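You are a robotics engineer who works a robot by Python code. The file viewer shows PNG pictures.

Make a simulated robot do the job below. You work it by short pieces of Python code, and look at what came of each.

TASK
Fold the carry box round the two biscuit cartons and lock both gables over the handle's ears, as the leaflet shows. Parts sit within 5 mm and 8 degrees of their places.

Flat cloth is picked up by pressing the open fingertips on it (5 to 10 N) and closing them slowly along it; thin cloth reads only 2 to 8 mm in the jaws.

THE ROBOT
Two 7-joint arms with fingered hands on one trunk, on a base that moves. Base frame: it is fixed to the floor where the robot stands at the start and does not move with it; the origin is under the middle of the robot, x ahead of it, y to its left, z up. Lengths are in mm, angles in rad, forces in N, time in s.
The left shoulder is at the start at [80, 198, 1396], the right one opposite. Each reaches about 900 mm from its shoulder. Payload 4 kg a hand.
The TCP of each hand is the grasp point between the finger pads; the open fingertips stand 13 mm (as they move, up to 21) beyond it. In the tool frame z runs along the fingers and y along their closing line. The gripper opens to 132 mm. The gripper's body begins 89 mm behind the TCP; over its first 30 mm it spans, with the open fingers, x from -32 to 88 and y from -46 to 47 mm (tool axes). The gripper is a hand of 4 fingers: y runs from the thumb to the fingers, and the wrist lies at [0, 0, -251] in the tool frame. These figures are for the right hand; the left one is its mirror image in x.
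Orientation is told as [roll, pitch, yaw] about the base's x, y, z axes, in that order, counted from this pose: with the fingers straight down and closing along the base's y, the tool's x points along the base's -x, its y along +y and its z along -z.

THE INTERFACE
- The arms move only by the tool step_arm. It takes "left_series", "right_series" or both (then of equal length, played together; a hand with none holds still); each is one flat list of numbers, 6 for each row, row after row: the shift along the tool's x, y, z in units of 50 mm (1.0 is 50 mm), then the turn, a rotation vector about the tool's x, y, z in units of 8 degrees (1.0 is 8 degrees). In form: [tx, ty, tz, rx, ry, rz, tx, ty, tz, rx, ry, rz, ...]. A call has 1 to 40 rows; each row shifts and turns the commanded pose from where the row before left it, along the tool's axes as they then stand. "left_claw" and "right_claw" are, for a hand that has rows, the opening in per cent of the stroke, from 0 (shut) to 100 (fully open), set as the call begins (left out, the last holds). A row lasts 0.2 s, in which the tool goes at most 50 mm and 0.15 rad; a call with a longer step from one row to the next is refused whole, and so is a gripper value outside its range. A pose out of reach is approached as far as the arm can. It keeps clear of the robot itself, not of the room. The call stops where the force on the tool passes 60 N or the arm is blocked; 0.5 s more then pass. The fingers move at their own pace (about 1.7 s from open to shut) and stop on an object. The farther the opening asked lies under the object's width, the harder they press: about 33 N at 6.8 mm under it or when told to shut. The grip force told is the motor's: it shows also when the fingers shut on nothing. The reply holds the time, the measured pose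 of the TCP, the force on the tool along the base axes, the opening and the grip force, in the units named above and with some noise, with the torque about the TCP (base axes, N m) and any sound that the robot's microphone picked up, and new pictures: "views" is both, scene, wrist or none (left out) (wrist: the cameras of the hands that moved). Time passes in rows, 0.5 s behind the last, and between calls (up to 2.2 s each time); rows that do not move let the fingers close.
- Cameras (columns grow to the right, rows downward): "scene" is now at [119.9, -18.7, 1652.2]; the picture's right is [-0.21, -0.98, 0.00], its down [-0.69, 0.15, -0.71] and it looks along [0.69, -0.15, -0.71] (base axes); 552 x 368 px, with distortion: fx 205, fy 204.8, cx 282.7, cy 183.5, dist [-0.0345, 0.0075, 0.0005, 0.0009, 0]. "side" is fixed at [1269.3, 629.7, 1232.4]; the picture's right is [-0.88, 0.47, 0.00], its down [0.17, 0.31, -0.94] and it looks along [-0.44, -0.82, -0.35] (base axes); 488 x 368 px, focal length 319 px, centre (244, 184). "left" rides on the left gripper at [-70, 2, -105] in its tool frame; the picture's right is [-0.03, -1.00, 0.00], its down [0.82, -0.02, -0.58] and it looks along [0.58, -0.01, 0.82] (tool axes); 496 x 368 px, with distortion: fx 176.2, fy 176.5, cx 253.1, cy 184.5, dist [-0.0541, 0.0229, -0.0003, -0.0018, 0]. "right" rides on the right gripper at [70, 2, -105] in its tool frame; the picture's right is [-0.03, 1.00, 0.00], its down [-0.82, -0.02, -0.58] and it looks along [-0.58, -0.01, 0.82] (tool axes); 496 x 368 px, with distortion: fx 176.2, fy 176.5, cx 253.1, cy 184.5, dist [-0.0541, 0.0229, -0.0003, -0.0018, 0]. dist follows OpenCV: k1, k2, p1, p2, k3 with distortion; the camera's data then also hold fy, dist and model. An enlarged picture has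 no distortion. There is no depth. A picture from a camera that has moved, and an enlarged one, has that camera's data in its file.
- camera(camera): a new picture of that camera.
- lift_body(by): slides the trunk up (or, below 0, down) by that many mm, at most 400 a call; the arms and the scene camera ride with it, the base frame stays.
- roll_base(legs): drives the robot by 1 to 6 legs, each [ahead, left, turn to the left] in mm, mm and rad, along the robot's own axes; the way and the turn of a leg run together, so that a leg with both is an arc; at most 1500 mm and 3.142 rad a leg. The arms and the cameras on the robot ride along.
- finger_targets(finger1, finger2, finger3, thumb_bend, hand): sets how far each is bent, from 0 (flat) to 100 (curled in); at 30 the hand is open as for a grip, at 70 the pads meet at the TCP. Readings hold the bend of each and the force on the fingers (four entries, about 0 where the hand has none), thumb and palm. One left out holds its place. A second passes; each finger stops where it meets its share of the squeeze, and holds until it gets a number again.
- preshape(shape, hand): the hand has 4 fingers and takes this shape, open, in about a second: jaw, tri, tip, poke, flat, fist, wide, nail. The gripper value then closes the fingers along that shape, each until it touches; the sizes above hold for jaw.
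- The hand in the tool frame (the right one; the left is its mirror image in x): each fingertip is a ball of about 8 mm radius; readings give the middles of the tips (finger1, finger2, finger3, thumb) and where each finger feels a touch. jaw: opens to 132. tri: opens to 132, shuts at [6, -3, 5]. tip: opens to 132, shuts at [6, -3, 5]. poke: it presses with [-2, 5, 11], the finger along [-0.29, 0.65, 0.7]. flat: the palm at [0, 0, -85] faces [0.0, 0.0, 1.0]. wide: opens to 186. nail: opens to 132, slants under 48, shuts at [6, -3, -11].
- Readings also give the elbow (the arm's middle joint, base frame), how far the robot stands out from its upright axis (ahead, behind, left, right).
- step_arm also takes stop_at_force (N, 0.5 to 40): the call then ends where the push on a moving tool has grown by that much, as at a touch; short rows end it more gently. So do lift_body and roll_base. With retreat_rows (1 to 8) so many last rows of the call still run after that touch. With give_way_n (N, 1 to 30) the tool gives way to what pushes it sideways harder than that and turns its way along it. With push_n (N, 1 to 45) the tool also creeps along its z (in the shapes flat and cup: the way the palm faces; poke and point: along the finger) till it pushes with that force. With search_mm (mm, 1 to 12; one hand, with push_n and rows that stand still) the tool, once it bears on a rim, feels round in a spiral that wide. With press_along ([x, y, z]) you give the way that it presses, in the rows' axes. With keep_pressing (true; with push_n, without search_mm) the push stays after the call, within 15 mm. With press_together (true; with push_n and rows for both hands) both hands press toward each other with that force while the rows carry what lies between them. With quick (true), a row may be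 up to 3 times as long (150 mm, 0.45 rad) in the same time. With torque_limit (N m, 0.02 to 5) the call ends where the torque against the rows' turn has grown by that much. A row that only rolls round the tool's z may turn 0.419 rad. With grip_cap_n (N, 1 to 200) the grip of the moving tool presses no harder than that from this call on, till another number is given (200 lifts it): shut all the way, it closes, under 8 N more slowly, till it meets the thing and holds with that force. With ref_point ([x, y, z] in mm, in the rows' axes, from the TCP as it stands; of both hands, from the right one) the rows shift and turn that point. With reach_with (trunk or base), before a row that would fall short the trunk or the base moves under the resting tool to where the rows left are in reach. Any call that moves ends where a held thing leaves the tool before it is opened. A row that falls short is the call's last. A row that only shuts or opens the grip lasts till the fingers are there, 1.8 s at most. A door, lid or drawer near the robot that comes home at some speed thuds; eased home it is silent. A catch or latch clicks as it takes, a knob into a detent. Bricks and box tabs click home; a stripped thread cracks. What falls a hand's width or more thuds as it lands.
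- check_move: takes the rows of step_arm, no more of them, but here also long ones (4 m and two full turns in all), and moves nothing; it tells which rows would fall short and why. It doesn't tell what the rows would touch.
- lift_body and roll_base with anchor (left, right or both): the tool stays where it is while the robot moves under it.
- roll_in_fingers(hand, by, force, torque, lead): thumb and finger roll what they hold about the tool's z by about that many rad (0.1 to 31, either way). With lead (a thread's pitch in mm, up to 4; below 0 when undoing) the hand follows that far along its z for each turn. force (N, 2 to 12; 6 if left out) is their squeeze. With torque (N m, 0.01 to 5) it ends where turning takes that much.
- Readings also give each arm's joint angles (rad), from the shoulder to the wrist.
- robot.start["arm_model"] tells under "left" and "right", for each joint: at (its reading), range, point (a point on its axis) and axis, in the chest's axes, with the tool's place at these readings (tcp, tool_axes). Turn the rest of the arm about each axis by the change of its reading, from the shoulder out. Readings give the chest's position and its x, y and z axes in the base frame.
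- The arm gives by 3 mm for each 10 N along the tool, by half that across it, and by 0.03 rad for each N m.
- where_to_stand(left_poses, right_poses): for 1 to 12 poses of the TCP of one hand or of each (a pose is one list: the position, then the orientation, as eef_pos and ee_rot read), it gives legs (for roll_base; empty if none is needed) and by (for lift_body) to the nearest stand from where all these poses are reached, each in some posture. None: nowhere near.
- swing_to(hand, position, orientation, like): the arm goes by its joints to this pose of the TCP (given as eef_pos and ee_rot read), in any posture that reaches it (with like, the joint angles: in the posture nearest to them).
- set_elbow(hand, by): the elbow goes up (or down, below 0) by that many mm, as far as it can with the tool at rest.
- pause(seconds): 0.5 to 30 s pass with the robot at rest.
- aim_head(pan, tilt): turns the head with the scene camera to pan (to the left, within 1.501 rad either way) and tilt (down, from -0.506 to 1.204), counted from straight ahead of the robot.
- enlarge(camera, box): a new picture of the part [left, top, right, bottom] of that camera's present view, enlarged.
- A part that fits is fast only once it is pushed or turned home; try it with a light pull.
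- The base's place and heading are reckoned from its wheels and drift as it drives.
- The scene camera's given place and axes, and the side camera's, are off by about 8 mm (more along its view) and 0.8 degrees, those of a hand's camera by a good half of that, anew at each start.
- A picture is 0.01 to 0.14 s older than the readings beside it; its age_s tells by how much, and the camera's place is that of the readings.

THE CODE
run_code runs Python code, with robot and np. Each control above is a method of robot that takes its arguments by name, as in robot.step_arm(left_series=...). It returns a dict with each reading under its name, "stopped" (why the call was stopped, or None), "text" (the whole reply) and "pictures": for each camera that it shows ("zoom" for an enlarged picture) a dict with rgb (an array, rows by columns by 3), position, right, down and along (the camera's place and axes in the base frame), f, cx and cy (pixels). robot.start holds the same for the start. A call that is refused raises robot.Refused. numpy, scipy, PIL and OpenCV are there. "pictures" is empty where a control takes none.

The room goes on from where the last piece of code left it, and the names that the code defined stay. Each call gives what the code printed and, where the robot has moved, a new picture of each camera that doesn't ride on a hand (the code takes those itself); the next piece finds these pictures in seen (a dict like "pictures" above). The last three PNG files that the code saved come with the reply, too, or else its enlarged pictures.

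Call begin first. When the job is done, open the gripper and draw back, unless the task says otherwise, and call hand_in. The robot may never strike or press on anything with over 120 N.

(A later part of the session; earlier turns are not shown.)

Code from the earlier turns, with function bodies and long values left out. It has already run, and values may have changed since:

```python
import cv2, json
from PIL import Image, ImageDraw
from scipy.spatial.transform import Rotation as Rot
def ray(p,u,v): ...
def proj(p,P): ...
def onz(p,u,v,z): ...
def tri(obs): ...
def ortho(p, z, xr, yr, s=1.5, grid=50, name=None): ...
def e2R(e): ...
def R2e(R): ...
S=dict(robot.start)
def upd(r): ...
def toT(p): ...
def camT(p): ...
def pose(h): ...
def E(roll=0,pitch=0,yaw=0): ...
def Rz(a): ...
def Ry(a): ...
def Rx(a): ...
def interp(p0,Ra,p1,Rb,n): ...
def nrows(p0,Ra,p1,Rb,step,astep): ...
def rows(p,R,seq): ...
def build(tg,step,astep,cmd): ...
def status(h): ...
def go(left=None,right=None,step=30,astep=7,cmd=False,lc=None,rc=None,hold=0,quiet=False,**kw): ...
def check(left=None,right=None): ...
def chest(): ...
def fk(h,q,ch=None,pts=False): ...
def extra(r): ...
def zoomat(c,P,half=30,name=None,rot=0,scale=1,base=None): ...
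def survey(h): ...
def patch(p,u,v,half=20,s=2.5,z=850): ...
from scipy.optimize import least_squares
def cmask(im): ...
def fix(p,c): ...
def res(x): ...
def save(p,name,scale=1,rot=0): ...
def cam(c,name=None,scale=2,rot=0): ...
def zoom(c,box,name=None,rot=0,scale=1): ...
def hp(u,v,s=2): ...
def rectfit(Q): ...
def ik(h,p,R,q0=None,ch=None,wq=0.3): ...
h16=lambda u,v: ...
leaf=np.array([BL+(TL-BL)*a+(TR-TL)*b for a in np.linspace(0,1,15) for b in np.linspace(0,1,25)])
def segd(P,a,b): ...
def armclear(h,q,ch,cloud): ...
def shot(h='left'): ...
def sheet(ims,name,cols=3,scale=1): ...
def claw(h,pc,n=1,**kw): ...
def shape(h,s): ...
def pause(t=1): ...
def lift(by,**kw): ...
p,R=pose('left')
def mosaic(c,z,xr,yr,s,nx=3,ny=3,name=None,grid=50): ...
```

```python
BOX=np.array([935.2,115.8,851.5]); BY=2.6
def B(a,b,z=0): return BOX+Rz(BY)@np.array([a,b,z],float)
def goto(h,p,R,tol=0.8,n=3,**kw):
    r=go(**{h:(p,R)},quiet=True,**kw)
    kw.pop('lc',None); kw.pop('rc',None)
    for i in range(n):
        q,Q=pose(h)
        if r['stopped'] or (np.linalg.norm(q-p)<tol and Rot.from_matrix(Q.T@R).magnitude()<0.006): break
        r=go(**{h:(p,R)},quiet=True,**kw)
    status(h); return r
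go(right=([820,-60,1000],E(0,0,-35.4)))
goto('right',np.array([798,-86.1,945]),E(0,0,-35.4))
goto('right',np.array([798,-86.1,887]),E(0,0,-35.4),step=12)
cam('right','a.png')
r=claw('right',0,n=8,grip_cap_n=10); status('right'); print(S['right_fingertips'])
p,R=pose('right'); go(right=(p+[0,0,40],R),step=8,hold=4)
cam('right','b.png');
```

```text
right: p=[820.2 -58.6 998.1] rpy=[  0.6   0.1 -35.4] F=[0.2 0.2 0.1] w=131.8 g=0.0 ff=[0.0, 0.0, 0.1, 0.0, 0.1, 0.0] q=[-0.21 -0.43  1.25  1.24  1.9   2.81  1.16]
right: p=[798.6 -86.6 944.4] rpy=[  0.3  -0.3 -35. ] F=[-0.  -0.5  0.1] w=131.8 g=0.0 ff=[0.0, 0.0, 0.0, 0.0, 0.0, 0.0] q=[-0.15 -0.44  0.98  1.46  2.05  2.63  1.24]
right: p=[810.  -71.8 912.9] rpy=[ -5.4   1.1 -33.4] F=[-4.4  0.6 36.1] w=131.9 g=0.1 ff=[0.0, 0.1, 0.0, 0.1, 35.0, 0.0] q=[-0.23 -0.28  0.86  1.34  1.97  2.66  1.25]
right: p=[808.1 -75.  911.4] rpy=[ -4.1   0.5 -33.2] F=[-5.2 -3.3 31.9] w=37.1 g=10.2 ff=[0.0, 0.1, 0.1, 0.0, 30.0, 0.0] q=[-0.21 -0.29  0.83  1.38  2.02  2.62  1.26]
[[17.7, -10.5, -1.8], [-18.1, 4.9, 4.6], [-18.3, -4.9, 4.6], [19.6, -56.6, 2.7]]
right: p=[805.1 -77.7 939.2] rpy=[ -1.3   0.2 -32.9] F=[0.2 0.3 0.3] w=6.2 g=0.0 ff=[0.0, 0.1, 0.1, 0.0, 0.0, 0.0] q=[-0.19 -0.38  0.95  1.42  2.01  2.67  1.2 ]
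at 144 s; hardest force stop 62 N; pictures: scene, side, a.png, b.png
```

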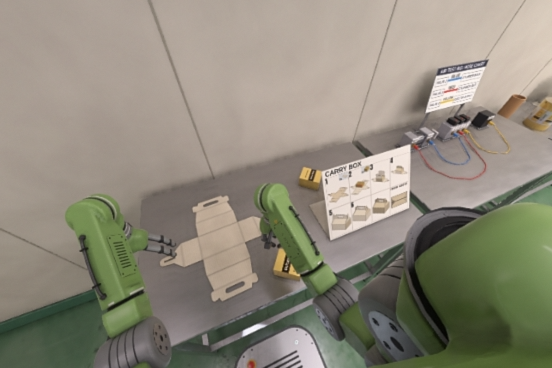

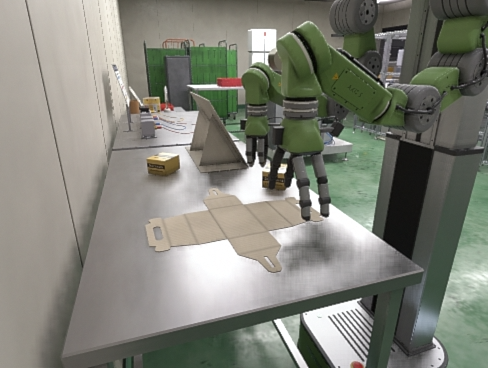

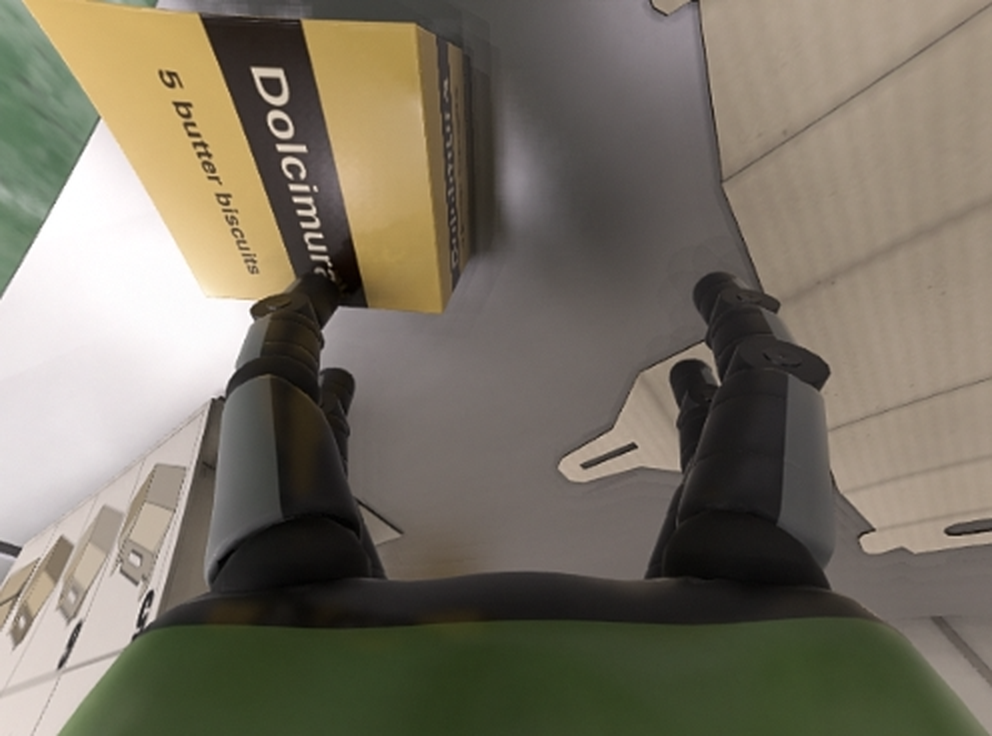

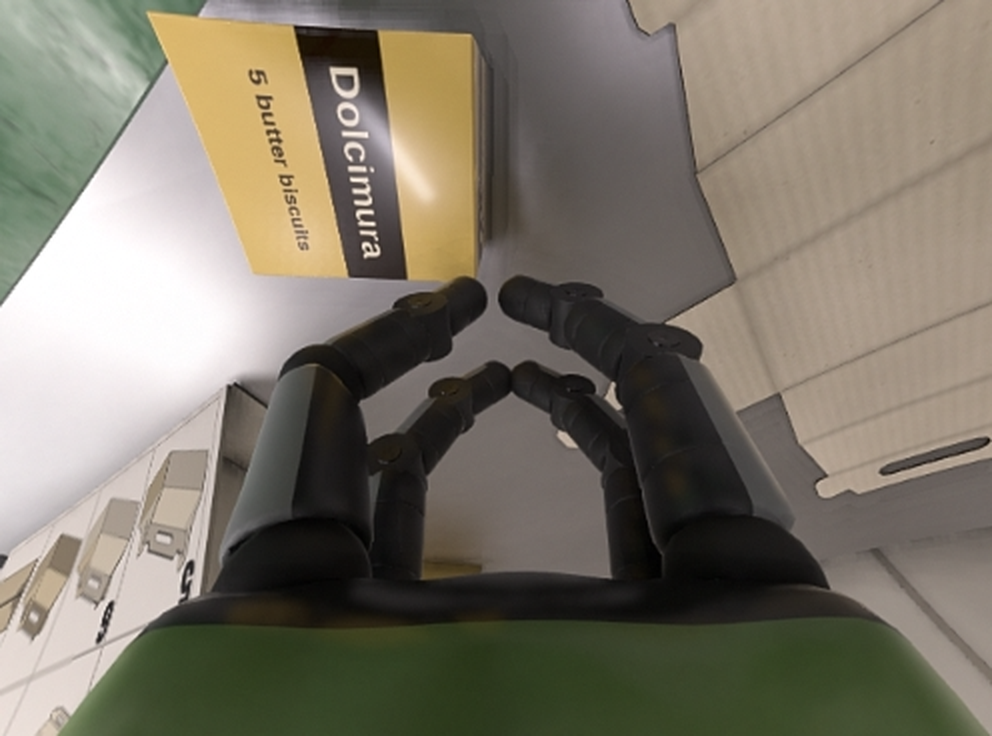

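```python
def extra(r):
    if r.get('stopped'): print('  STOP:',r['stopped'])
    for l in r['text'].split('\n'):
        k=l.split(':')[0]
        if (k not in r or 'sound' in k or 'heard' in k) and not l.startswith('stops so far') and not l.startswith('stopped'): print('  >>',l)
go(right=([790,-85,1000],E(0,0,-35)),step=15,rc=100)
base=cam('right','a.png')
c1a=zoomat('right',[[725,-105,900]],75,'b.png',scale=2)
zoomat('side',[[725,-105,880]],30,'c.png',scale=1.5);
print(S['robot x, y, heading'])
```

```text
right: p=[ 792.6  -83.8 1002.7] rpy=[ -0.1  -0.1 -35. ] F=[ 0.   1.1 -0.1] w=126.6 g=0.0 ff=[0.1, 0.0, 0.0, 0.0, 0.0, 0.0] q=[-0.16 -0.58  1.32  1.33  1.83  2.88  1.03]
[384.7, -9.8, -0.178]
at 146 s; pictures: scene, side, a.png, b.png, c.png
```

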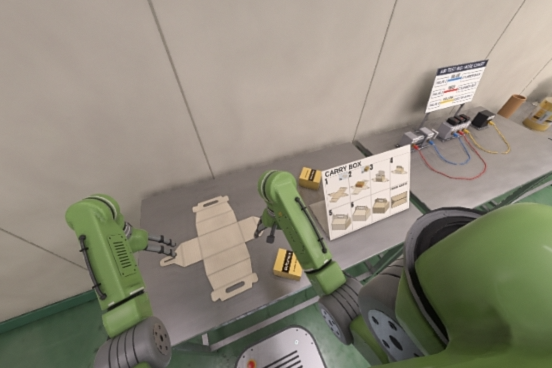

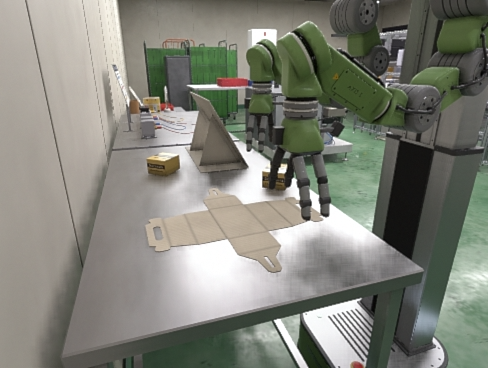

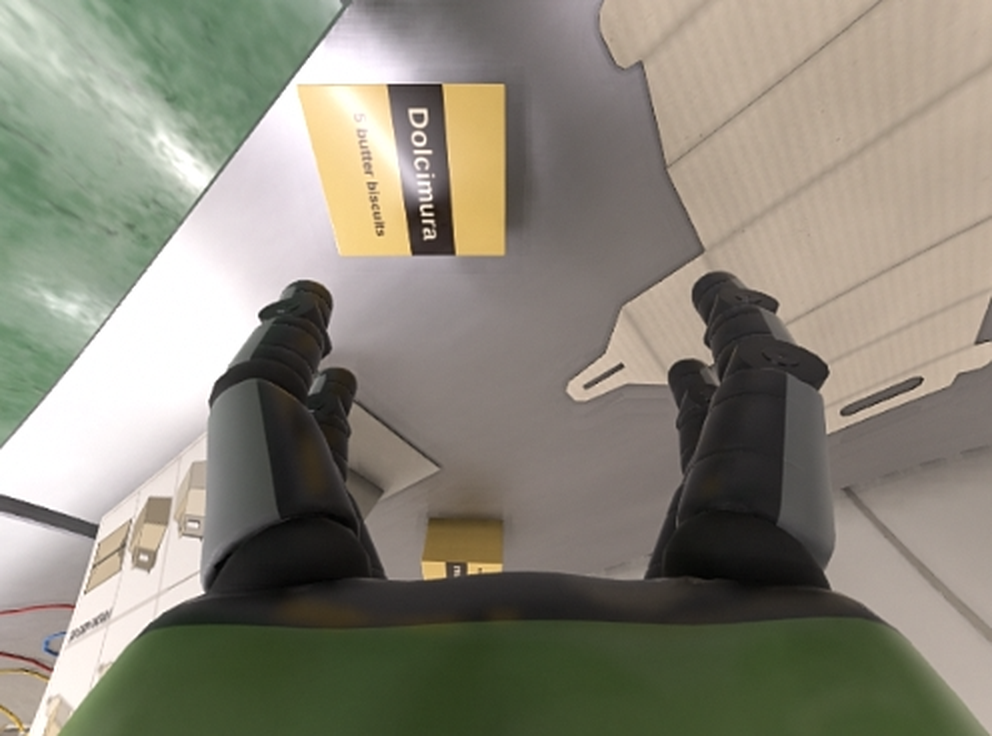

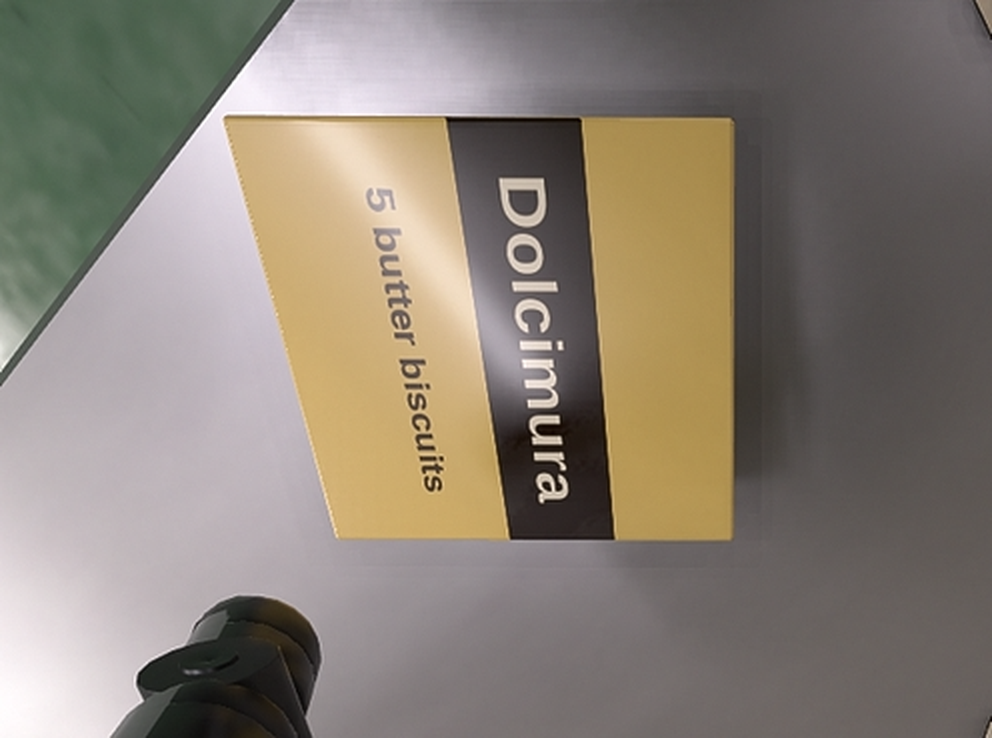

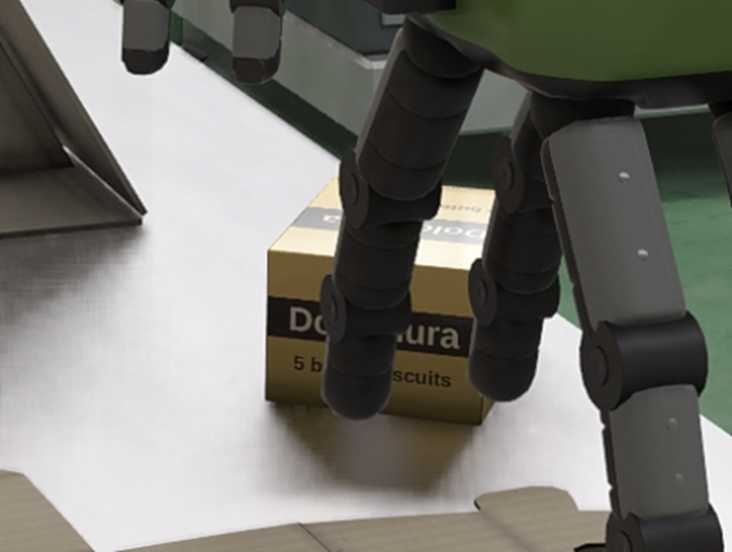

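```python
Q1=np.array([onz(c1a,*hp(*a),911.5) for a in [(224,116),(734,118),(732,541),(335,538)]]); c1=rectfit(Q1)
def draw(p,polys,name=None,scale=2,rot=0,col=(255,0,0)):
    im=np.array(Image.fromarray(p['rgb']).resize((int(p['rgb'].shape[1]*scale),int(p['rgb'].shape[0]*scale)),Image.LANCZOS))
    for P in polys:
        P=np.array(P,float); Pd=np.concatenate([np.linspace(P[i],P[i+1],8) for i in range(len(P)-1)]) if len(P)>1 else P
        ok=(Pd-p['position'])@p['along']>10
        uv=(proj(p,Pd[ok])+0.5)*scale-0.5
        if len(uv)>1: cv2.polylines(im,[np.round(np.clip(uv,-5000,5000)*16).astype(np.int32)],False,col,1,cv2.LINE_AA,4)
        elif len(uv): cv2.drawMarker(im,tuple(int(x) for x in uv[0]),col,cv2.MARKER_CROSS,9,1)
    if name: save(im,name,1,rot)
    return im
def crect(c,yaw,z=None):
    c=np.array(c,float); 
    if z is not None: c[2]=z
    return [c+Rz(yaw)@np.array([a*47.2,b*39.1,0]) for a,b in[(1,1),(1,-1),(-1,-1),(-1,1),(1,1)]]
y1=np.degrees(np.arctan2(*(Q1[1]-Q1[0]+Q1[2]-Q1[3])[1::-1])); print(y1)
goto('right',np.array([c1[0],c1[1],950]),E(0,0,y1-90),step=15)
draw(cam('right'),[crect(c1,y1)],'a.png');
```

```text
centre [724.46 -96.92 911.5 ] e1 95.0 53.1 e2 78.3 -37.2
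53.0890300087673
right: p=[723.8 -96.9 949.9] rpy=[  0.1   0.1 -37. ] F=[ 0.1 -0.2  0.8] w=130.7 g=0.0 ff=[0.0, 0.1, 0.0, 0.1, 0.0, 0.1] q=[-0.16 -0.69  0.97  1.74  1.96  2.74  1.19]
at 150 s; pictures: scene, side, a.png
```

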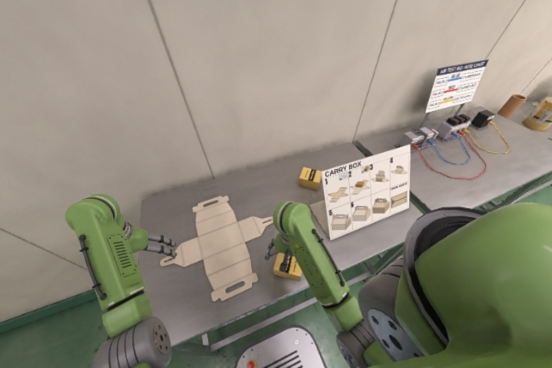

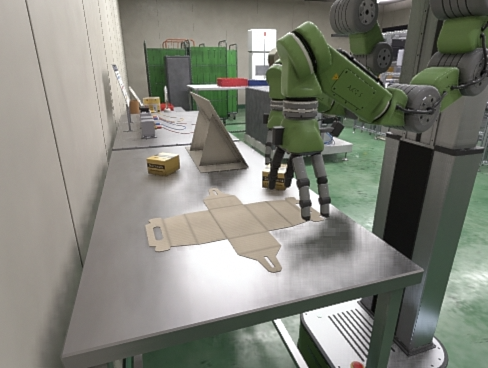

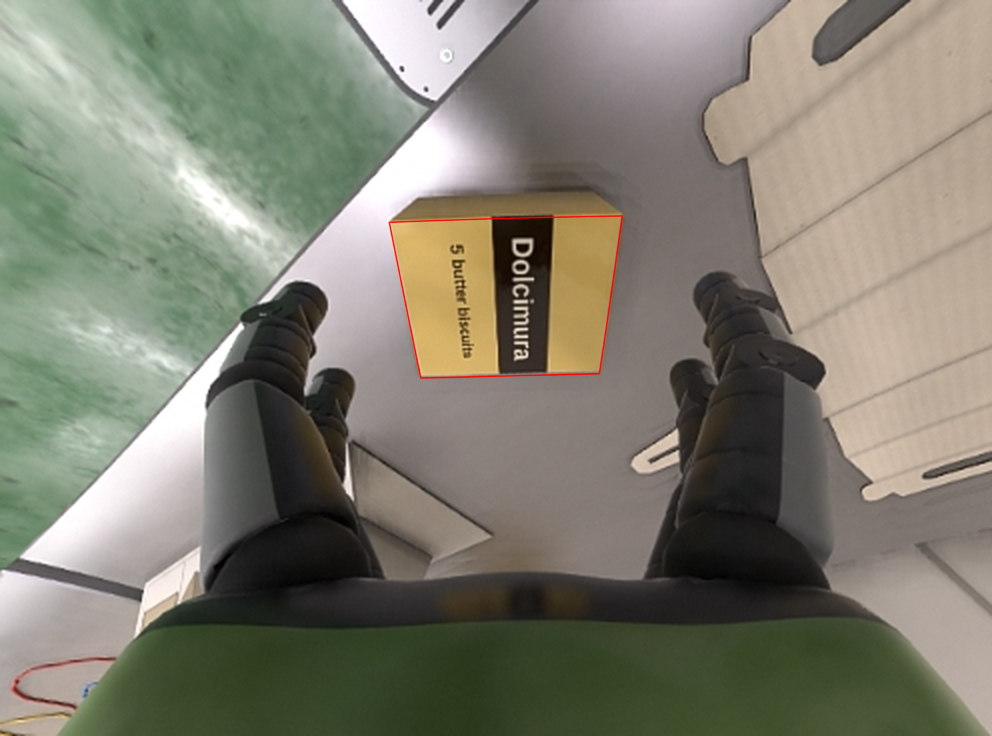

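```python
r=goto('right',np.array([c1[0],c1[1],887]),E(0,0,y1-90),step=5,stop_at_force=4,n=1)
if not r['stopped']:
    r=claw('right',0,n=8,grip_cap_n=10); status('right'); print(S['right_fingertips'])
    p,R=pose('right'); go(right=(p+[0,0,45],R),step=8,hold=4)
g=cam('right'); p,R=pose('right')
draw(g,[crect(p,np.degrees(R2e(R)[2])+90,p[2]+24.5)],'a.png');
```

```text
right: p=[725.1 -97.2 885.2] rpy=[ -0.5   0.1 -37. ] F=[0.4 0.5 0.1] w=130.7 g=0.0 ff=[0.0, 0.0, 0.0, 0.0, 0.0, 0.0] q=[-0.16 -0.53  0.62  1.81  2.18  2.46  1.42]
right: p=[725.1 -97.2 885.1] rpy=[ -0.5   0.  -37. ] F=[ 0.7 -0.6  0.1] w=90.4 g=9.3 ff=[8.1, 8.0, 8.5, 0.1, 7.7, 0.0] q=[-0.16 -0.53  0.62  1.81  2.18  2.46  1.42]
[[18.3, 53.0, 5.8], [-17.4, 52.8, 4.2], [-17.7, -52.8, 4.3], [19.5, -53.6, 4.3]]
right: p=[723.5 -98.7 929.3] rpy=[ -0.5   0.  -37. ] F=[-0.5 -0.5 -1.1] w=90.4 g=10.0 ff=[8.1, 8.1, 8.5, 0.0, 7.7, 0.0] q=[-0.16 -0.62  0.83  1.79  2.    2.68  1.23]
at 159 s; pictures: scene, side, a.png
```

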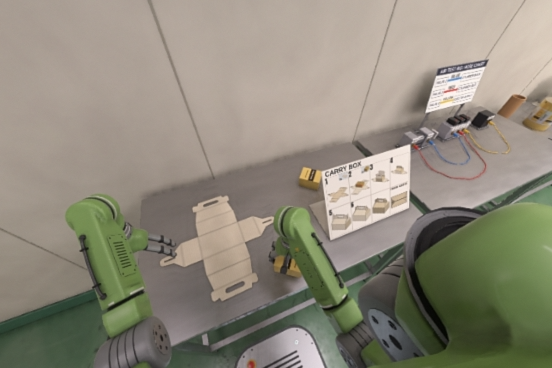

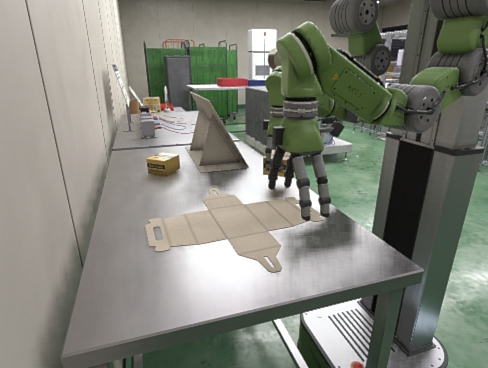

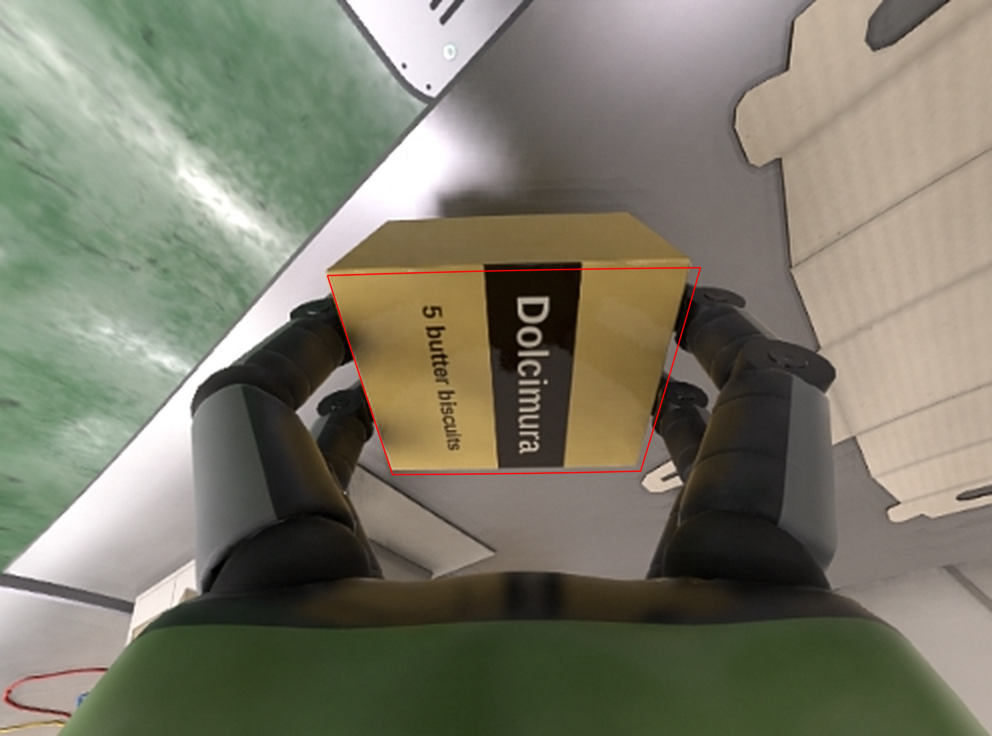

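```python
def fitcarton(obs,x0,freeH=False,planar=False):
    # obs: (pic,(sa,sb,top),(u,v)); carton frame: a long, b short, origin at top centre
    def f(x):
        Rc=Rot.from_euler('xyz',x[3:6],degrees=True).as_matrix(); H=x[6]; out=[]
        for pic,(sa,sb,top),uv in obs:
            P=x[:3]+Rc@np.array([sa*47.2,sb*39.1,0 if top else -H]); o,d=ray(pic,*uv); X=P-o; out+=list(X-d*(X@d))
        return np.r_[out,(0.001 if freeH else 10)*(H-CH),(5 if planar else 0.001)*x[3:5]]
    s=least_squares(f,np.r_[x0,CH]); print('fit',s.x,'rms',np.sqrt(np.mean(s.fun**2)).round(2)); return s.x
CH=61.
p,R=pose('right'); yy=np.degrees(R2e(R)[2])+90
# a = tool y, b = tool x
obs=[(g,(-1,1,1),hp(328,270)),(g,(1,1,1),hp(691,261)),(g,(1,-1,1),hp(635,466)),(g,(-1,-1,1),hp(392,471)),(g,(-1,1,0),hp(388,221)),(g,(1,1,0),hp(628,212))]
x=fitcarton(obs,[p[0],p[1],p[2]+24,0,0,yy],True)
print(R.T@(x[:3]-p), x[5]-yy)
off1=R.T@(x[:3]-p); dy1=x[5]-yy
go(left=([850,420,1020],E(0,0,180)))
Rp=E(0,0,BY+90-dy1)
go(right=[([800,-20,960],E(0,0,0)),(B(0,41,95),Rp)],step=20)
tp=B(0,41,61)-Rp@off1; print(tp)
goto('right',tp+[0,0,15],Rp,step=10)
def floorpoly(z=0): return [B(a*52.35,b*84.7,z) for a,b in[(1,1),(1,-1),(-1,-1),(-1,1),(1,1)]]
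draw(cam('right'),[floorpoly(),crect(B(0,41,0),BY)],'a.png');
```

```text
fit [722.5  -99.09 951.67  -0.21   0.29  53.29  58.43] rms 0.3
[  0.54  -1.13 -22.36] 0.24108257253399046
left: p=[ 849.5  418.4 1018.2] rpy=[  0.2   0.2 179.9] F=[-0.8 -0.2  0.3] w=132.0 g=0.0 ff=[0.0, 0.0, 0.0, 0.0, 0.1, 0.0] q=[ 0.4  -0.19  1.23  1.01  1.9   2.8  -0.07]
right: p=[933.  156.7 948.8] rpy=[-0.3 -0.1 92.4] F=[-0.2 -0.1 -1.5] w=90.6 g=9.6 ff=[8.1, 7.9, 8.5, 0.0, 7.6, 0.1] q=[-0.56  0.5   0.59  0.64  2.4   2.14 -0.22]
[932.19 157.25 890.14]
right: p=[931.9 156.7 904.7] rpy=[ 0.2 -0.2 92.4] F=[-0.4 -0.4 -0.7] w=90.6 g=9.4 ff=[8.1, 7.9, 8.4, 0.1, 7.5, 0.0] q=[-0.56  0.53  0.47  0.65  2.47  2.02 -0.15]
at 170 s; pictures: scene, side, a.png
```

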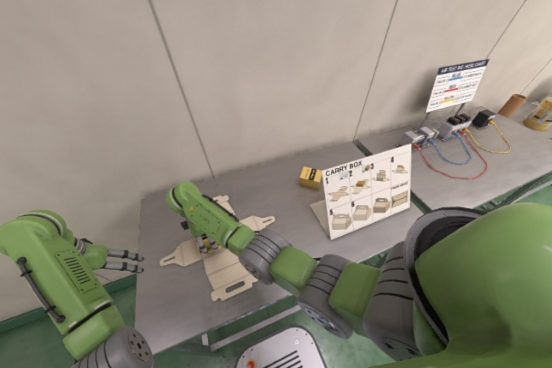

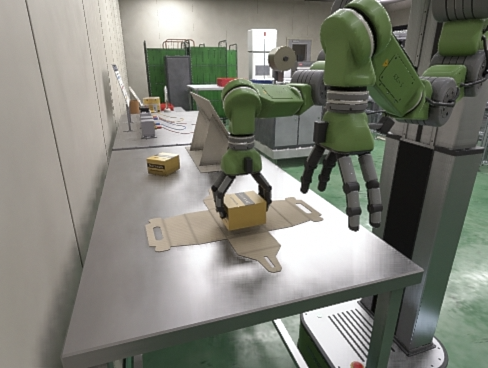

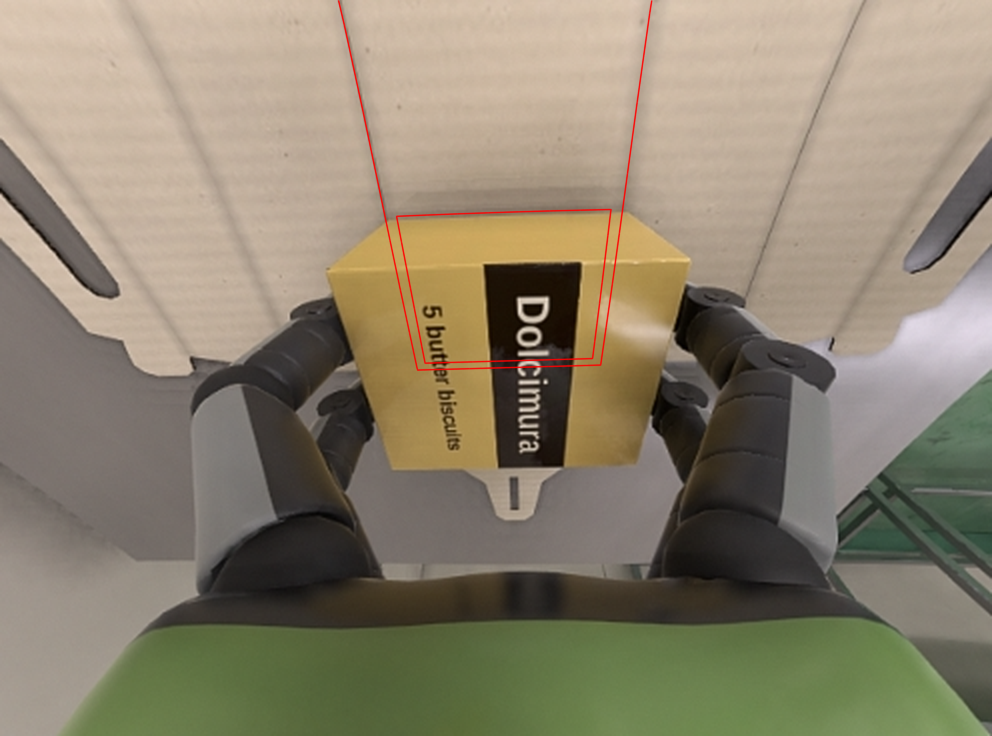

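```python
goto('right',tp+[0,0,2],Rp,step=3,stop_at_force=3,tol=0.7)
p,R=pose('right')
r=go(right=(np.r_[tp[:2],tp[2]-6],Rp),step=1,stop_at_force=2.5)
g=cam('right'); draw(g,[floorpoly(),crect(B(0,41,0),BY)],'a.png');
p,R=pose('right'); print(Rz(-BY)@(p+R@off1-BOX))
```

```text
right: p=[930.6 158.  892.3] rpy=[-0.1  0.2 92.4] F=[ 0.2 -0.4 -1. ] w=90.6 g=10.1 ff=[8.1, 8.0, 8.4, 0.0, 7.5, 0.0] q=[-0.57  0.55  0.42  0.64  2.49  1.97 -0.12]
  STOP: stopped in row 8 (right hand): the force on the tool changed by as much as was asked; the commanded pose now lies on the row's line, as far along as the tool got
right: p=[932.7 158.7 888.3] rpy=[ 0.1 -0.3 92.4] F=[ 0.3 -0.7  0.2] w=90.5 g=9.5 ff=[8.2, 8.1, 8.6, 0.0, 8.0, 0.1] q=[-0.56  0.55  0.41  0.64  2.51  1.95 -0.12]
[ 0.64 42.28 59.16]
at 176 s; pictures: scene, side, a.png
```

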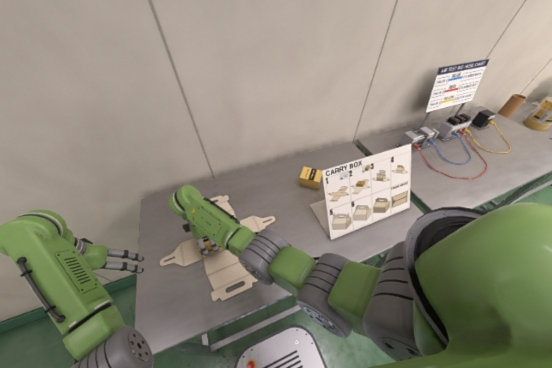

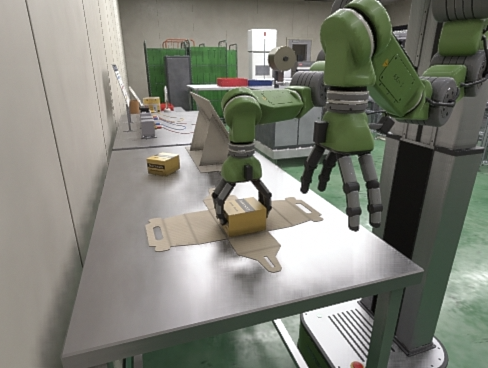

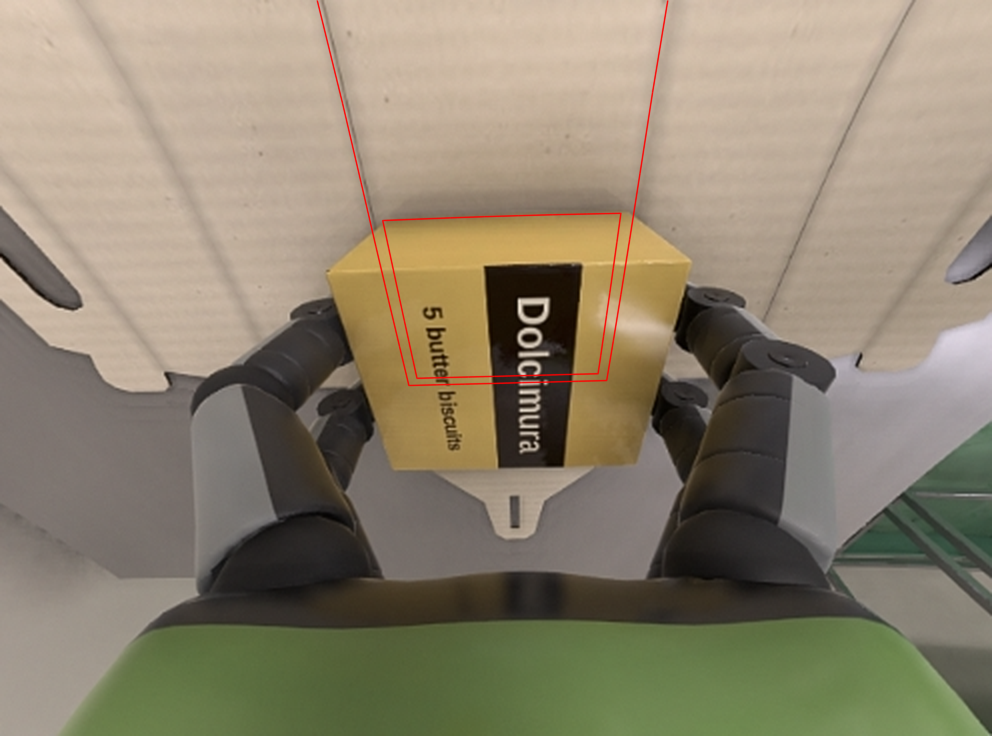

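```python
claw('right',92,n=6)
p,R=pose('right'); go(right=(p+[0,0,70],R),step=8)
go(right=(B(0,60,150),R),step=15,rc=100)
g=zoomat('right',[B(0,0,30)],85); draw(g,[floorpoly(),crect(B(0,41,59),BY),crect(B(0,41,0),BY)],'a.png');
```

```text
right: p=[931.3 156.8 959.3] rpy=[ 0.1 -0.5 92.4] F=[-0.2  0.8  0.5] w=120.7 g=0.1 ff=[0.1, 0.0, 0.1, 0.0, 0.0, 0.0] q=[-0.56  0.5   0.6   0.7   2.35  2.24 -0.28]
right: p=[932.4 175.2 999.4] rpy=[ 0.2 -0.3 92.3] F=[-0.   0.2  0.8] w=131.0 g=0.0 ff=[0.0, 0.1, 0.0, 0.0, 0.1, 0.0] q=[-0.59  0.57  0.63  0.67  2.26  2.37 -0.34]
at 182 s; pictures: scene, side, a.png
```

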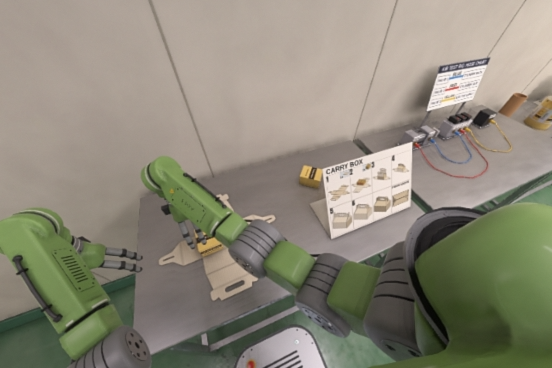

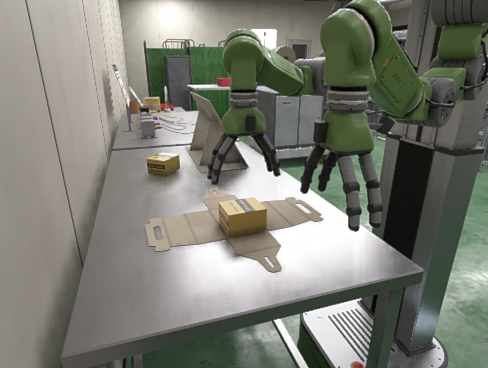

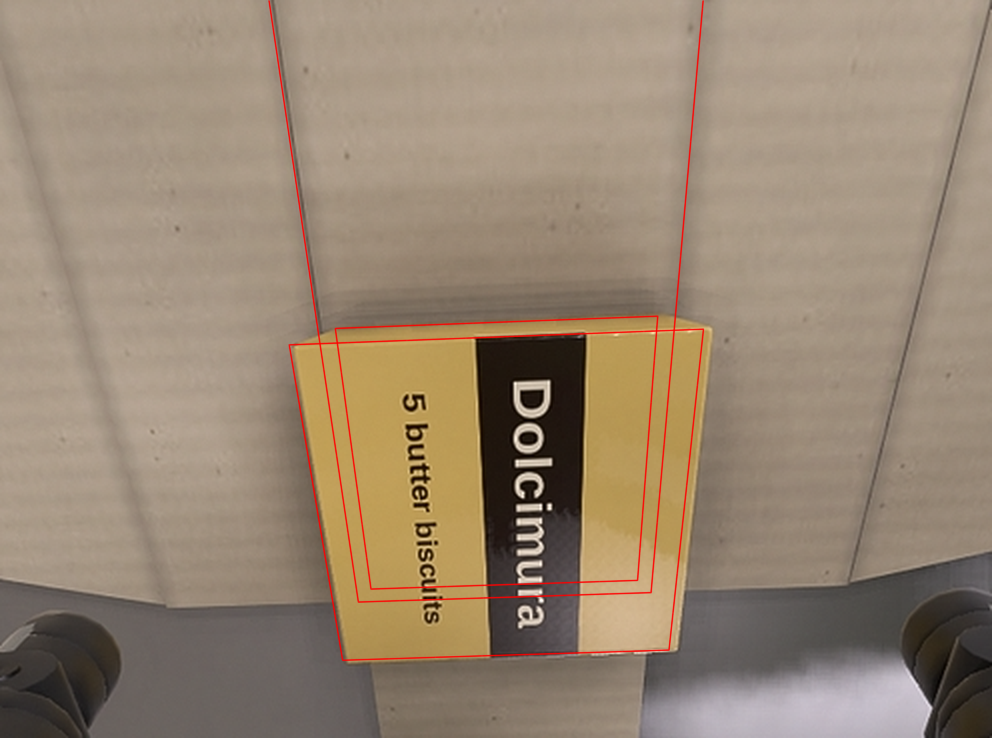

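```python
CH=59.5
prism=np.array([[754+(946-754)*a*(1-b)+(870-754)*b,v,850+210*b] for a in np.linspace(0,1,6) for b in np.linspace(0,1,8) for v in np.linspace(-295,-710,12)])
cloud=np.r_[leaf,prism]
FL=Rz(180)
cp,cR=chest(); print(cp)
c2=np.array([1075.3,-366.1,885])
for dv in (0,60,120):
    for tilt in (45,55,62):
      for cz in (1360,1260):
        ch=(np.array([cp[0],cp[1]+dv,cz]),cR)
        R=Rz(-40.7)@E(0,-tilt,0)@FL
        out=[]
        for d in (c2,c2-R[:,2]*90,c2+[0,0,40]):
            q,e,ea=ik('right',d,R,q0=[0.2,0.2,0.45,0.9,2.29,0.88,-1.0],ch=ch); out.append((round(e),armclear('right',q,ch,cloud)))
        print(dv,tilt,cz,q,out)
```

```text
[ 384.2   61.4 1366.7]
0 45 1360 [ 0.23  0.23  0.58  0.87  2.43  1.16 -1.31] [(0, [185, 2, 24, 84]), (0, [230, 31, 17, 53]), (0, [190, -2, 10, 98])]
0 45 1260 [ 0.23  0.2   0.79  0.93  2.38  1.44 -1.5 ] [(0, [150, 3, 24, 84]), (0, [187, 31, 17, 53]), (0, [151, -1, 10, 98])]
0 55 1360 [ 0.2   0.16  0.52  0.95  2.32  0.96 -1.1 ] [(0, [198, 15, 17, 65]), (0, [250, 56, 17, 49]), (0, [203, 14, 23, 78])]
0 55 1260 [ 0.2   0.11  0.73  1.05  2.33  1.23 -1.35] [(0, [164, 15, 17, 65]), (0, [206, 56, 17, 49]), (0, [164, 15, 23, 78])]
0 62 1360 [ 0.19  0.14  0.45  0.99  2.18  0.82 -0.91] [(0, [203, 20, 9, 52]), (0, [261, 69, 9, 44]), (0, [210, 23, 19, 66])]
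0 62 1260 [ 0.19  0.06  0.67  1.11  2.27  1.08 -1.22] [(0, [172, 20, 9, 52]), (0, [219, 69, 9, 44]), (0, [172, 23, 19, 66])]
60 45 1360 [ 0.35  0.32  0.52  0.8   2.53  1.07 -1.4 ] [(0, [198, 7, 24, 84]), (0, [246, 31, 17, 53]), (0, [203, 0, 10, 98])]
60 45 1260 [ 0.35  0.28  0.73  0.87  2.48  1.36 -1.58] [(0, [167, 9, 24, 84]), (0, [205, 31, 17, 53]), (0, [168, 2, 10, 98])]
60 55 1360 [ 0.33  0.23  0.49  0.88  2.44  0.86 -1.21] [(0, [212, 17, 17, 65]), (0, [269, 56, 17, 49]), (0, [217, 16, 23, 78])]
60 55 1260 [ 0.33  0.18  0.7   1.    2.45  1.15 -1.44] [(0, [182, 17, 17, 65]), (0, [227, 56, 17, 49]), (0, [183, 17, 23, 78])]
60 62 1360 [ 0.31  0.21  0.44  0.91  2.32  0.71 -1.01] [(0, [217, 20, 9, 52]), (0, [281, 69, 9, 44]), (0, [225, 24, 19, 66])]
60 62 1260 [ 0.31  0.13  0.65  1.05  2.41  0.98 -1.31] [(0, [191, 20, 9, 52]), (0, [242, 69, 9, 44]), (0, [192, 24, 19, 66])]
120 45 1360 [ 0.45  0.46  0.44  0.7   2.64  0.98 -1.48] [(0, [211, 11, 24, 84]), (0, [262, 31, 17, 53]), (0, [218, 2, 10, 98])]
120 45 1260 [ 0.45  0.4   0.65  0.79  2.58  1.28 -1.65] [(0, [186, 13, 24, 84]), (0, [224, 31, 17, 53]), (0, [187, 3, 10, 98])]
120 55 1360 [ 0.44  0.35  0.43  0.78  2.58  0.75 -1.31] [(0, [225, 18, 17, 65]), (0, [286, 56, 17, 49]), (0, [232, 18, 23, 78])]
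120 55 1260 [ 0.44  0.28  0.64  0.91  2.58  1.06 -1.52] [(0, [201, 18, 17, 65]), (0, [248, 56, 17, 49]), (0, [202, 18, 23, 78])]
120 62 1360 [ 0.43  0.31  0.4   0.81  2.47  0.59 -1.12] [(0, [231, 20, 9, 52]), (0, [299, 69, 9, 44]), (0, [240, 24, 19, 66])]
120 62 1260 [ 0.43  0.22  0.61  0.97  2.55  0.89 -1.41] [(0, [210, 20, 9, 52]), (0, [264, 69, 9, 44]), (0, [212, 24, 19, 66])]
at 182 s; pictures: none, as the robot has not moved
```

```python
def simpath(h,wps,cloud=None,verbose=True):
    st,seq=build({h:wps},30,7,False); q=np.array(S[h+'_joint angles']); worst=np.full(4,999); me=0; Qs=[]
    for p,R in seq[h]:
        q,e,ea=ik(h,p,R,q0=q); me=max(me,e+ea); Qs.append(q)
        if cloud is not None: worst=np.minimum(worst,armclear(h,q,None,cloud))
    if verbose: print('maxerr',round(me,1),'clear',worst,'q_end',q,'max dq',np.abs(np.diff(Qs,axis=0)).max().round(2) if len(Qs)>1 else 0)
    return q
Rg=Rz(-49)@E(0,-55,0)@FL
c2=np.array([1075.3,-366.1,886])
w=[([900,20,1010],E(0,0,125)),([940,-130,1010],Rz(-49)@E(0,-25,0)@FL),([980,-230,980],Rg),(c2-Rg[:,2]*110,Rg)]
simpath('right',w+[(c2,Rg)],cloud); check(right=w+[(c2,Rg)])
go(right=w[:3],step=20,astep=5)
draw(cam('right'),[crect([1075.3,-366.1,909.5],49.3)],'a.png');
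```

```text
maxerr 0.0 clear [194  38  38  70] q_end [ 0.15  0.26  0.52  0.63  2.06  0.92 -0.69] max dq 0.16
every row is in reach
right fingertips at the last pose, as now bent (base frame): [[938.0, -600.0, 899.0], [928.0, -582.0, 869.0], [1055.0, -506.0, 869.0], [1066.0, -524.0, 899.0]]
right: p=[ 979.9 -229.9  982.6] rpy=[  0.2  55.1 131.4] F=[ 0.2  0.8 -0.3] w=131.0 g=0.1 ff=[0.0, 0.0, 0.0, 0.1, 0.1, 0.0] q=[-0.17 -0.31  0.97  1.12  1.88  1.5  -0.95]
at 187 s; pictures: scene, side, a.png
```

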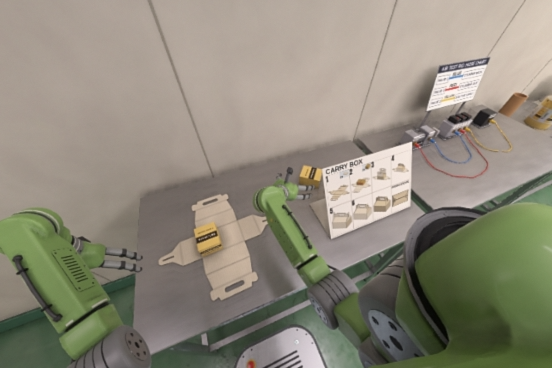

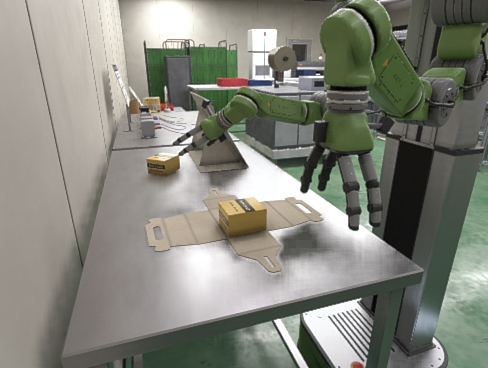

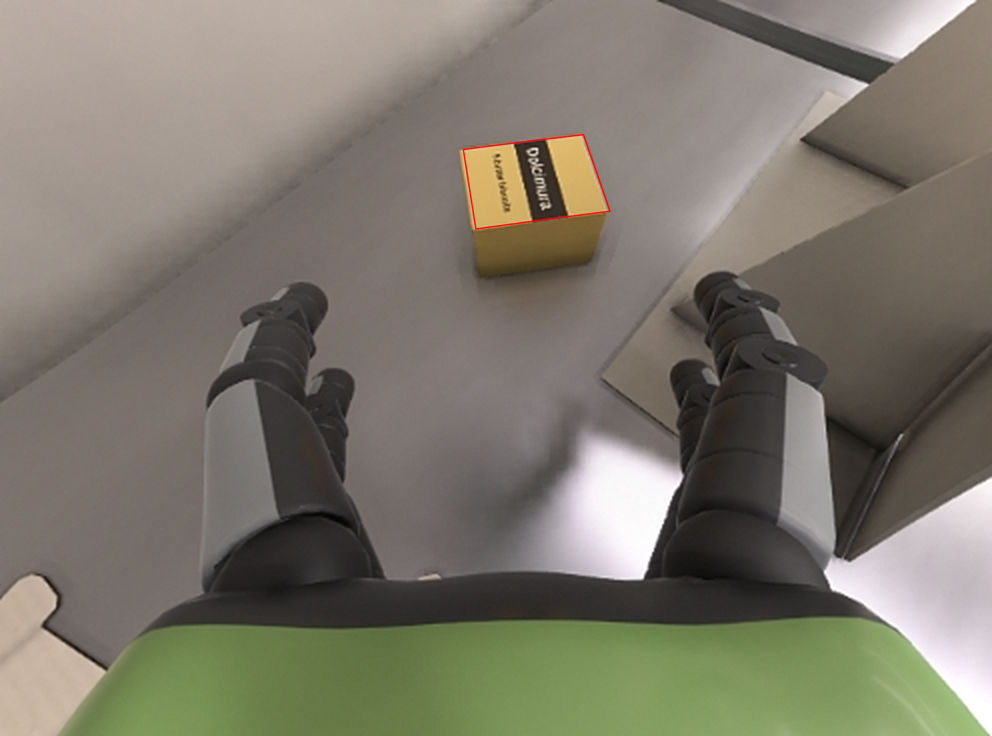

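```python
c2=np.array([1076,-365,886.])
r=go(right=[([1015,-280,960],Rg),(c2-Rg[:,2]*75,Rg)],step=5,stop_at_force=4)
draw(cam('right'),[crect([1075.3,-366.1,909.5],49.3)],'a.png');
zoomat('side',[[1000,-300,950]],50,'b.png',scale=1.5);
```

```text
right: p=[1036.4 -318.8  926.8] rpy=[  0.2  55.1 130.9] F=[ 0.8 -0.2  0.2] w=131.0 g=0.1 ff=[0.0, 0.0, 0.1, 0.0, 0.0, 0.0] q=[ 0.05 -0.03  0.75  0.89  2.04  1.17 -0.86]
at 193 s; pictures: scene, side, a.png, b.png
```

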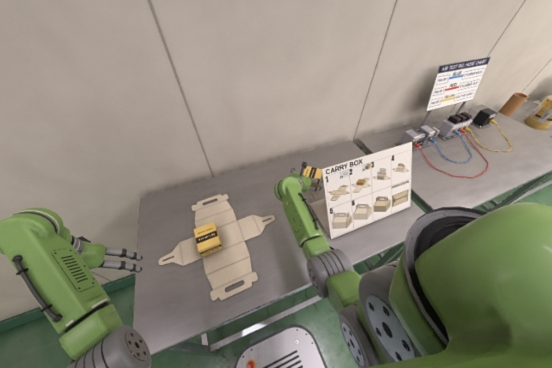

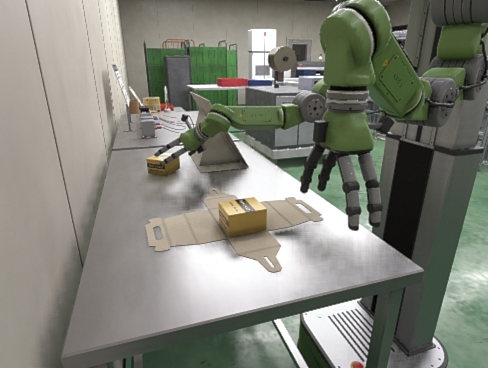

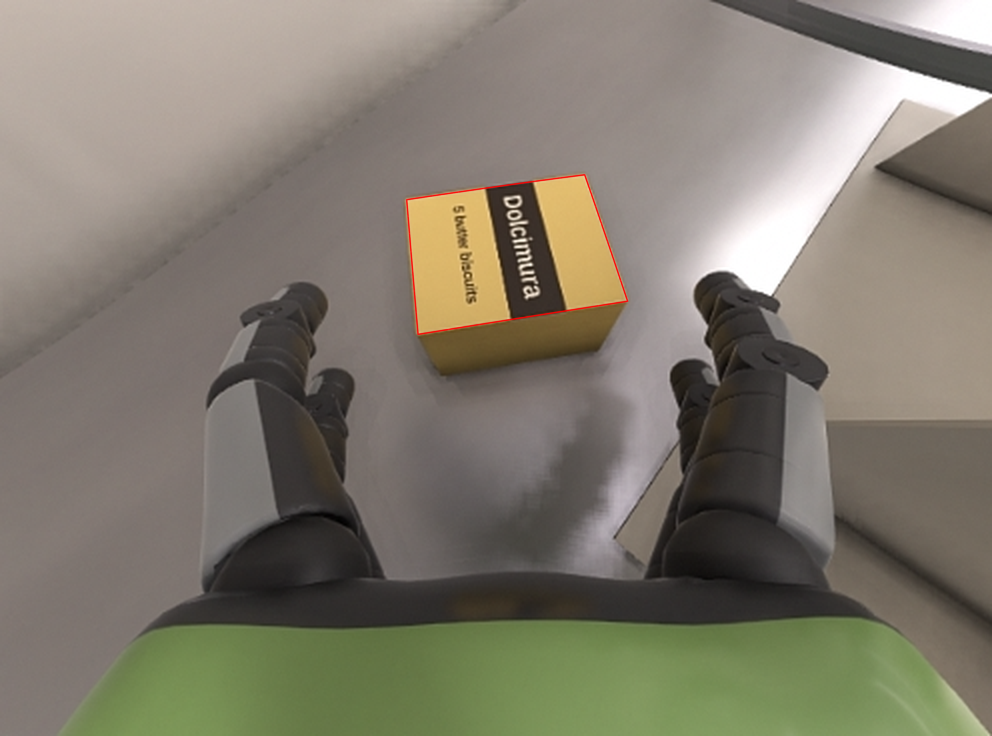

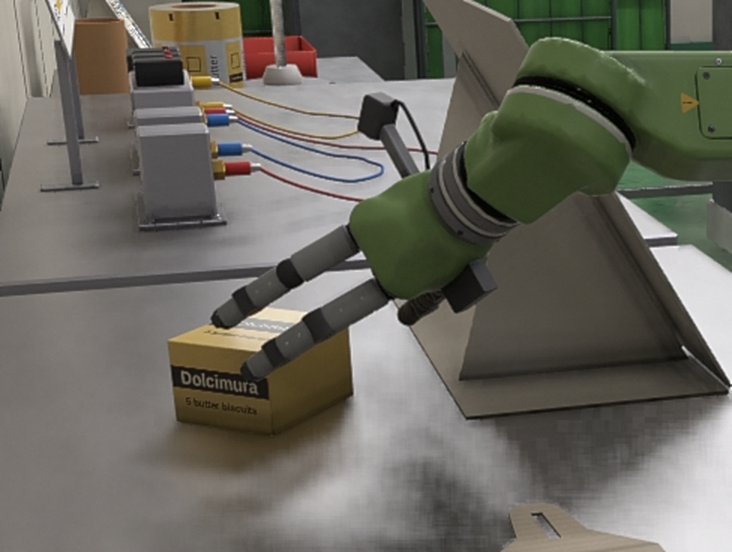

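```python
r=goto('right',c2,Rg,step=5,stop_at_force=4,n=1)
if not r['stopped']:
    r=claw('right',0,n=8,grip_cap_n=10); status('right'); print(S['right_fingertips'])
    p,R=pose('right'); go(right=[(p+[0,0,15],R),(p+[-20,40,40],R)],step=6,hold=2)
g=cam('right','a.png')
```

```text
right: p=[1075.5 -364.5  886.7] rpy=[ -0.1  55.4 130.7] F=[-0.1  0.2  0.6] w=131.0 g=0.0 ff=[0.0, 0.0, 0.0, 0.1, 0.0, 0.0] q=[ 0.14  0.26  0.5   0.67  2.04  0.94 -0.69]
right: p=[1075.5 -364.4  886.5] rpy=[ -0.1  55.4 130.7] F=[-0.9  1.  -0.3] w=91.7 g=9.9 ff=[7.9, 7.5, 8.7, 0.0, 6.7, 0.1] q=[ 0.14  0.26  0.5   0.67  2.04  0.94 -0.69]
[[17.7, 53.1, 5.4], [-17.7, 55.7, 4.6], [-18.1, -51.2, 5.4], [18.7, -55.1, 6.2]]
right: p=[1054.8 -323.9  924.6] rpy=[  0.1  55.4 130.7] F=[ 0.2  0.  -0.2] w=91.6 g=10.0 ff=[8.0, 7.5, 8.7, 0.1, 6.7, 0.0] q=[ 0.06  0.06  0.7   0.82  2.04  1.13 -0.82]
at 203 s; pictures: scene, side, a.png
```

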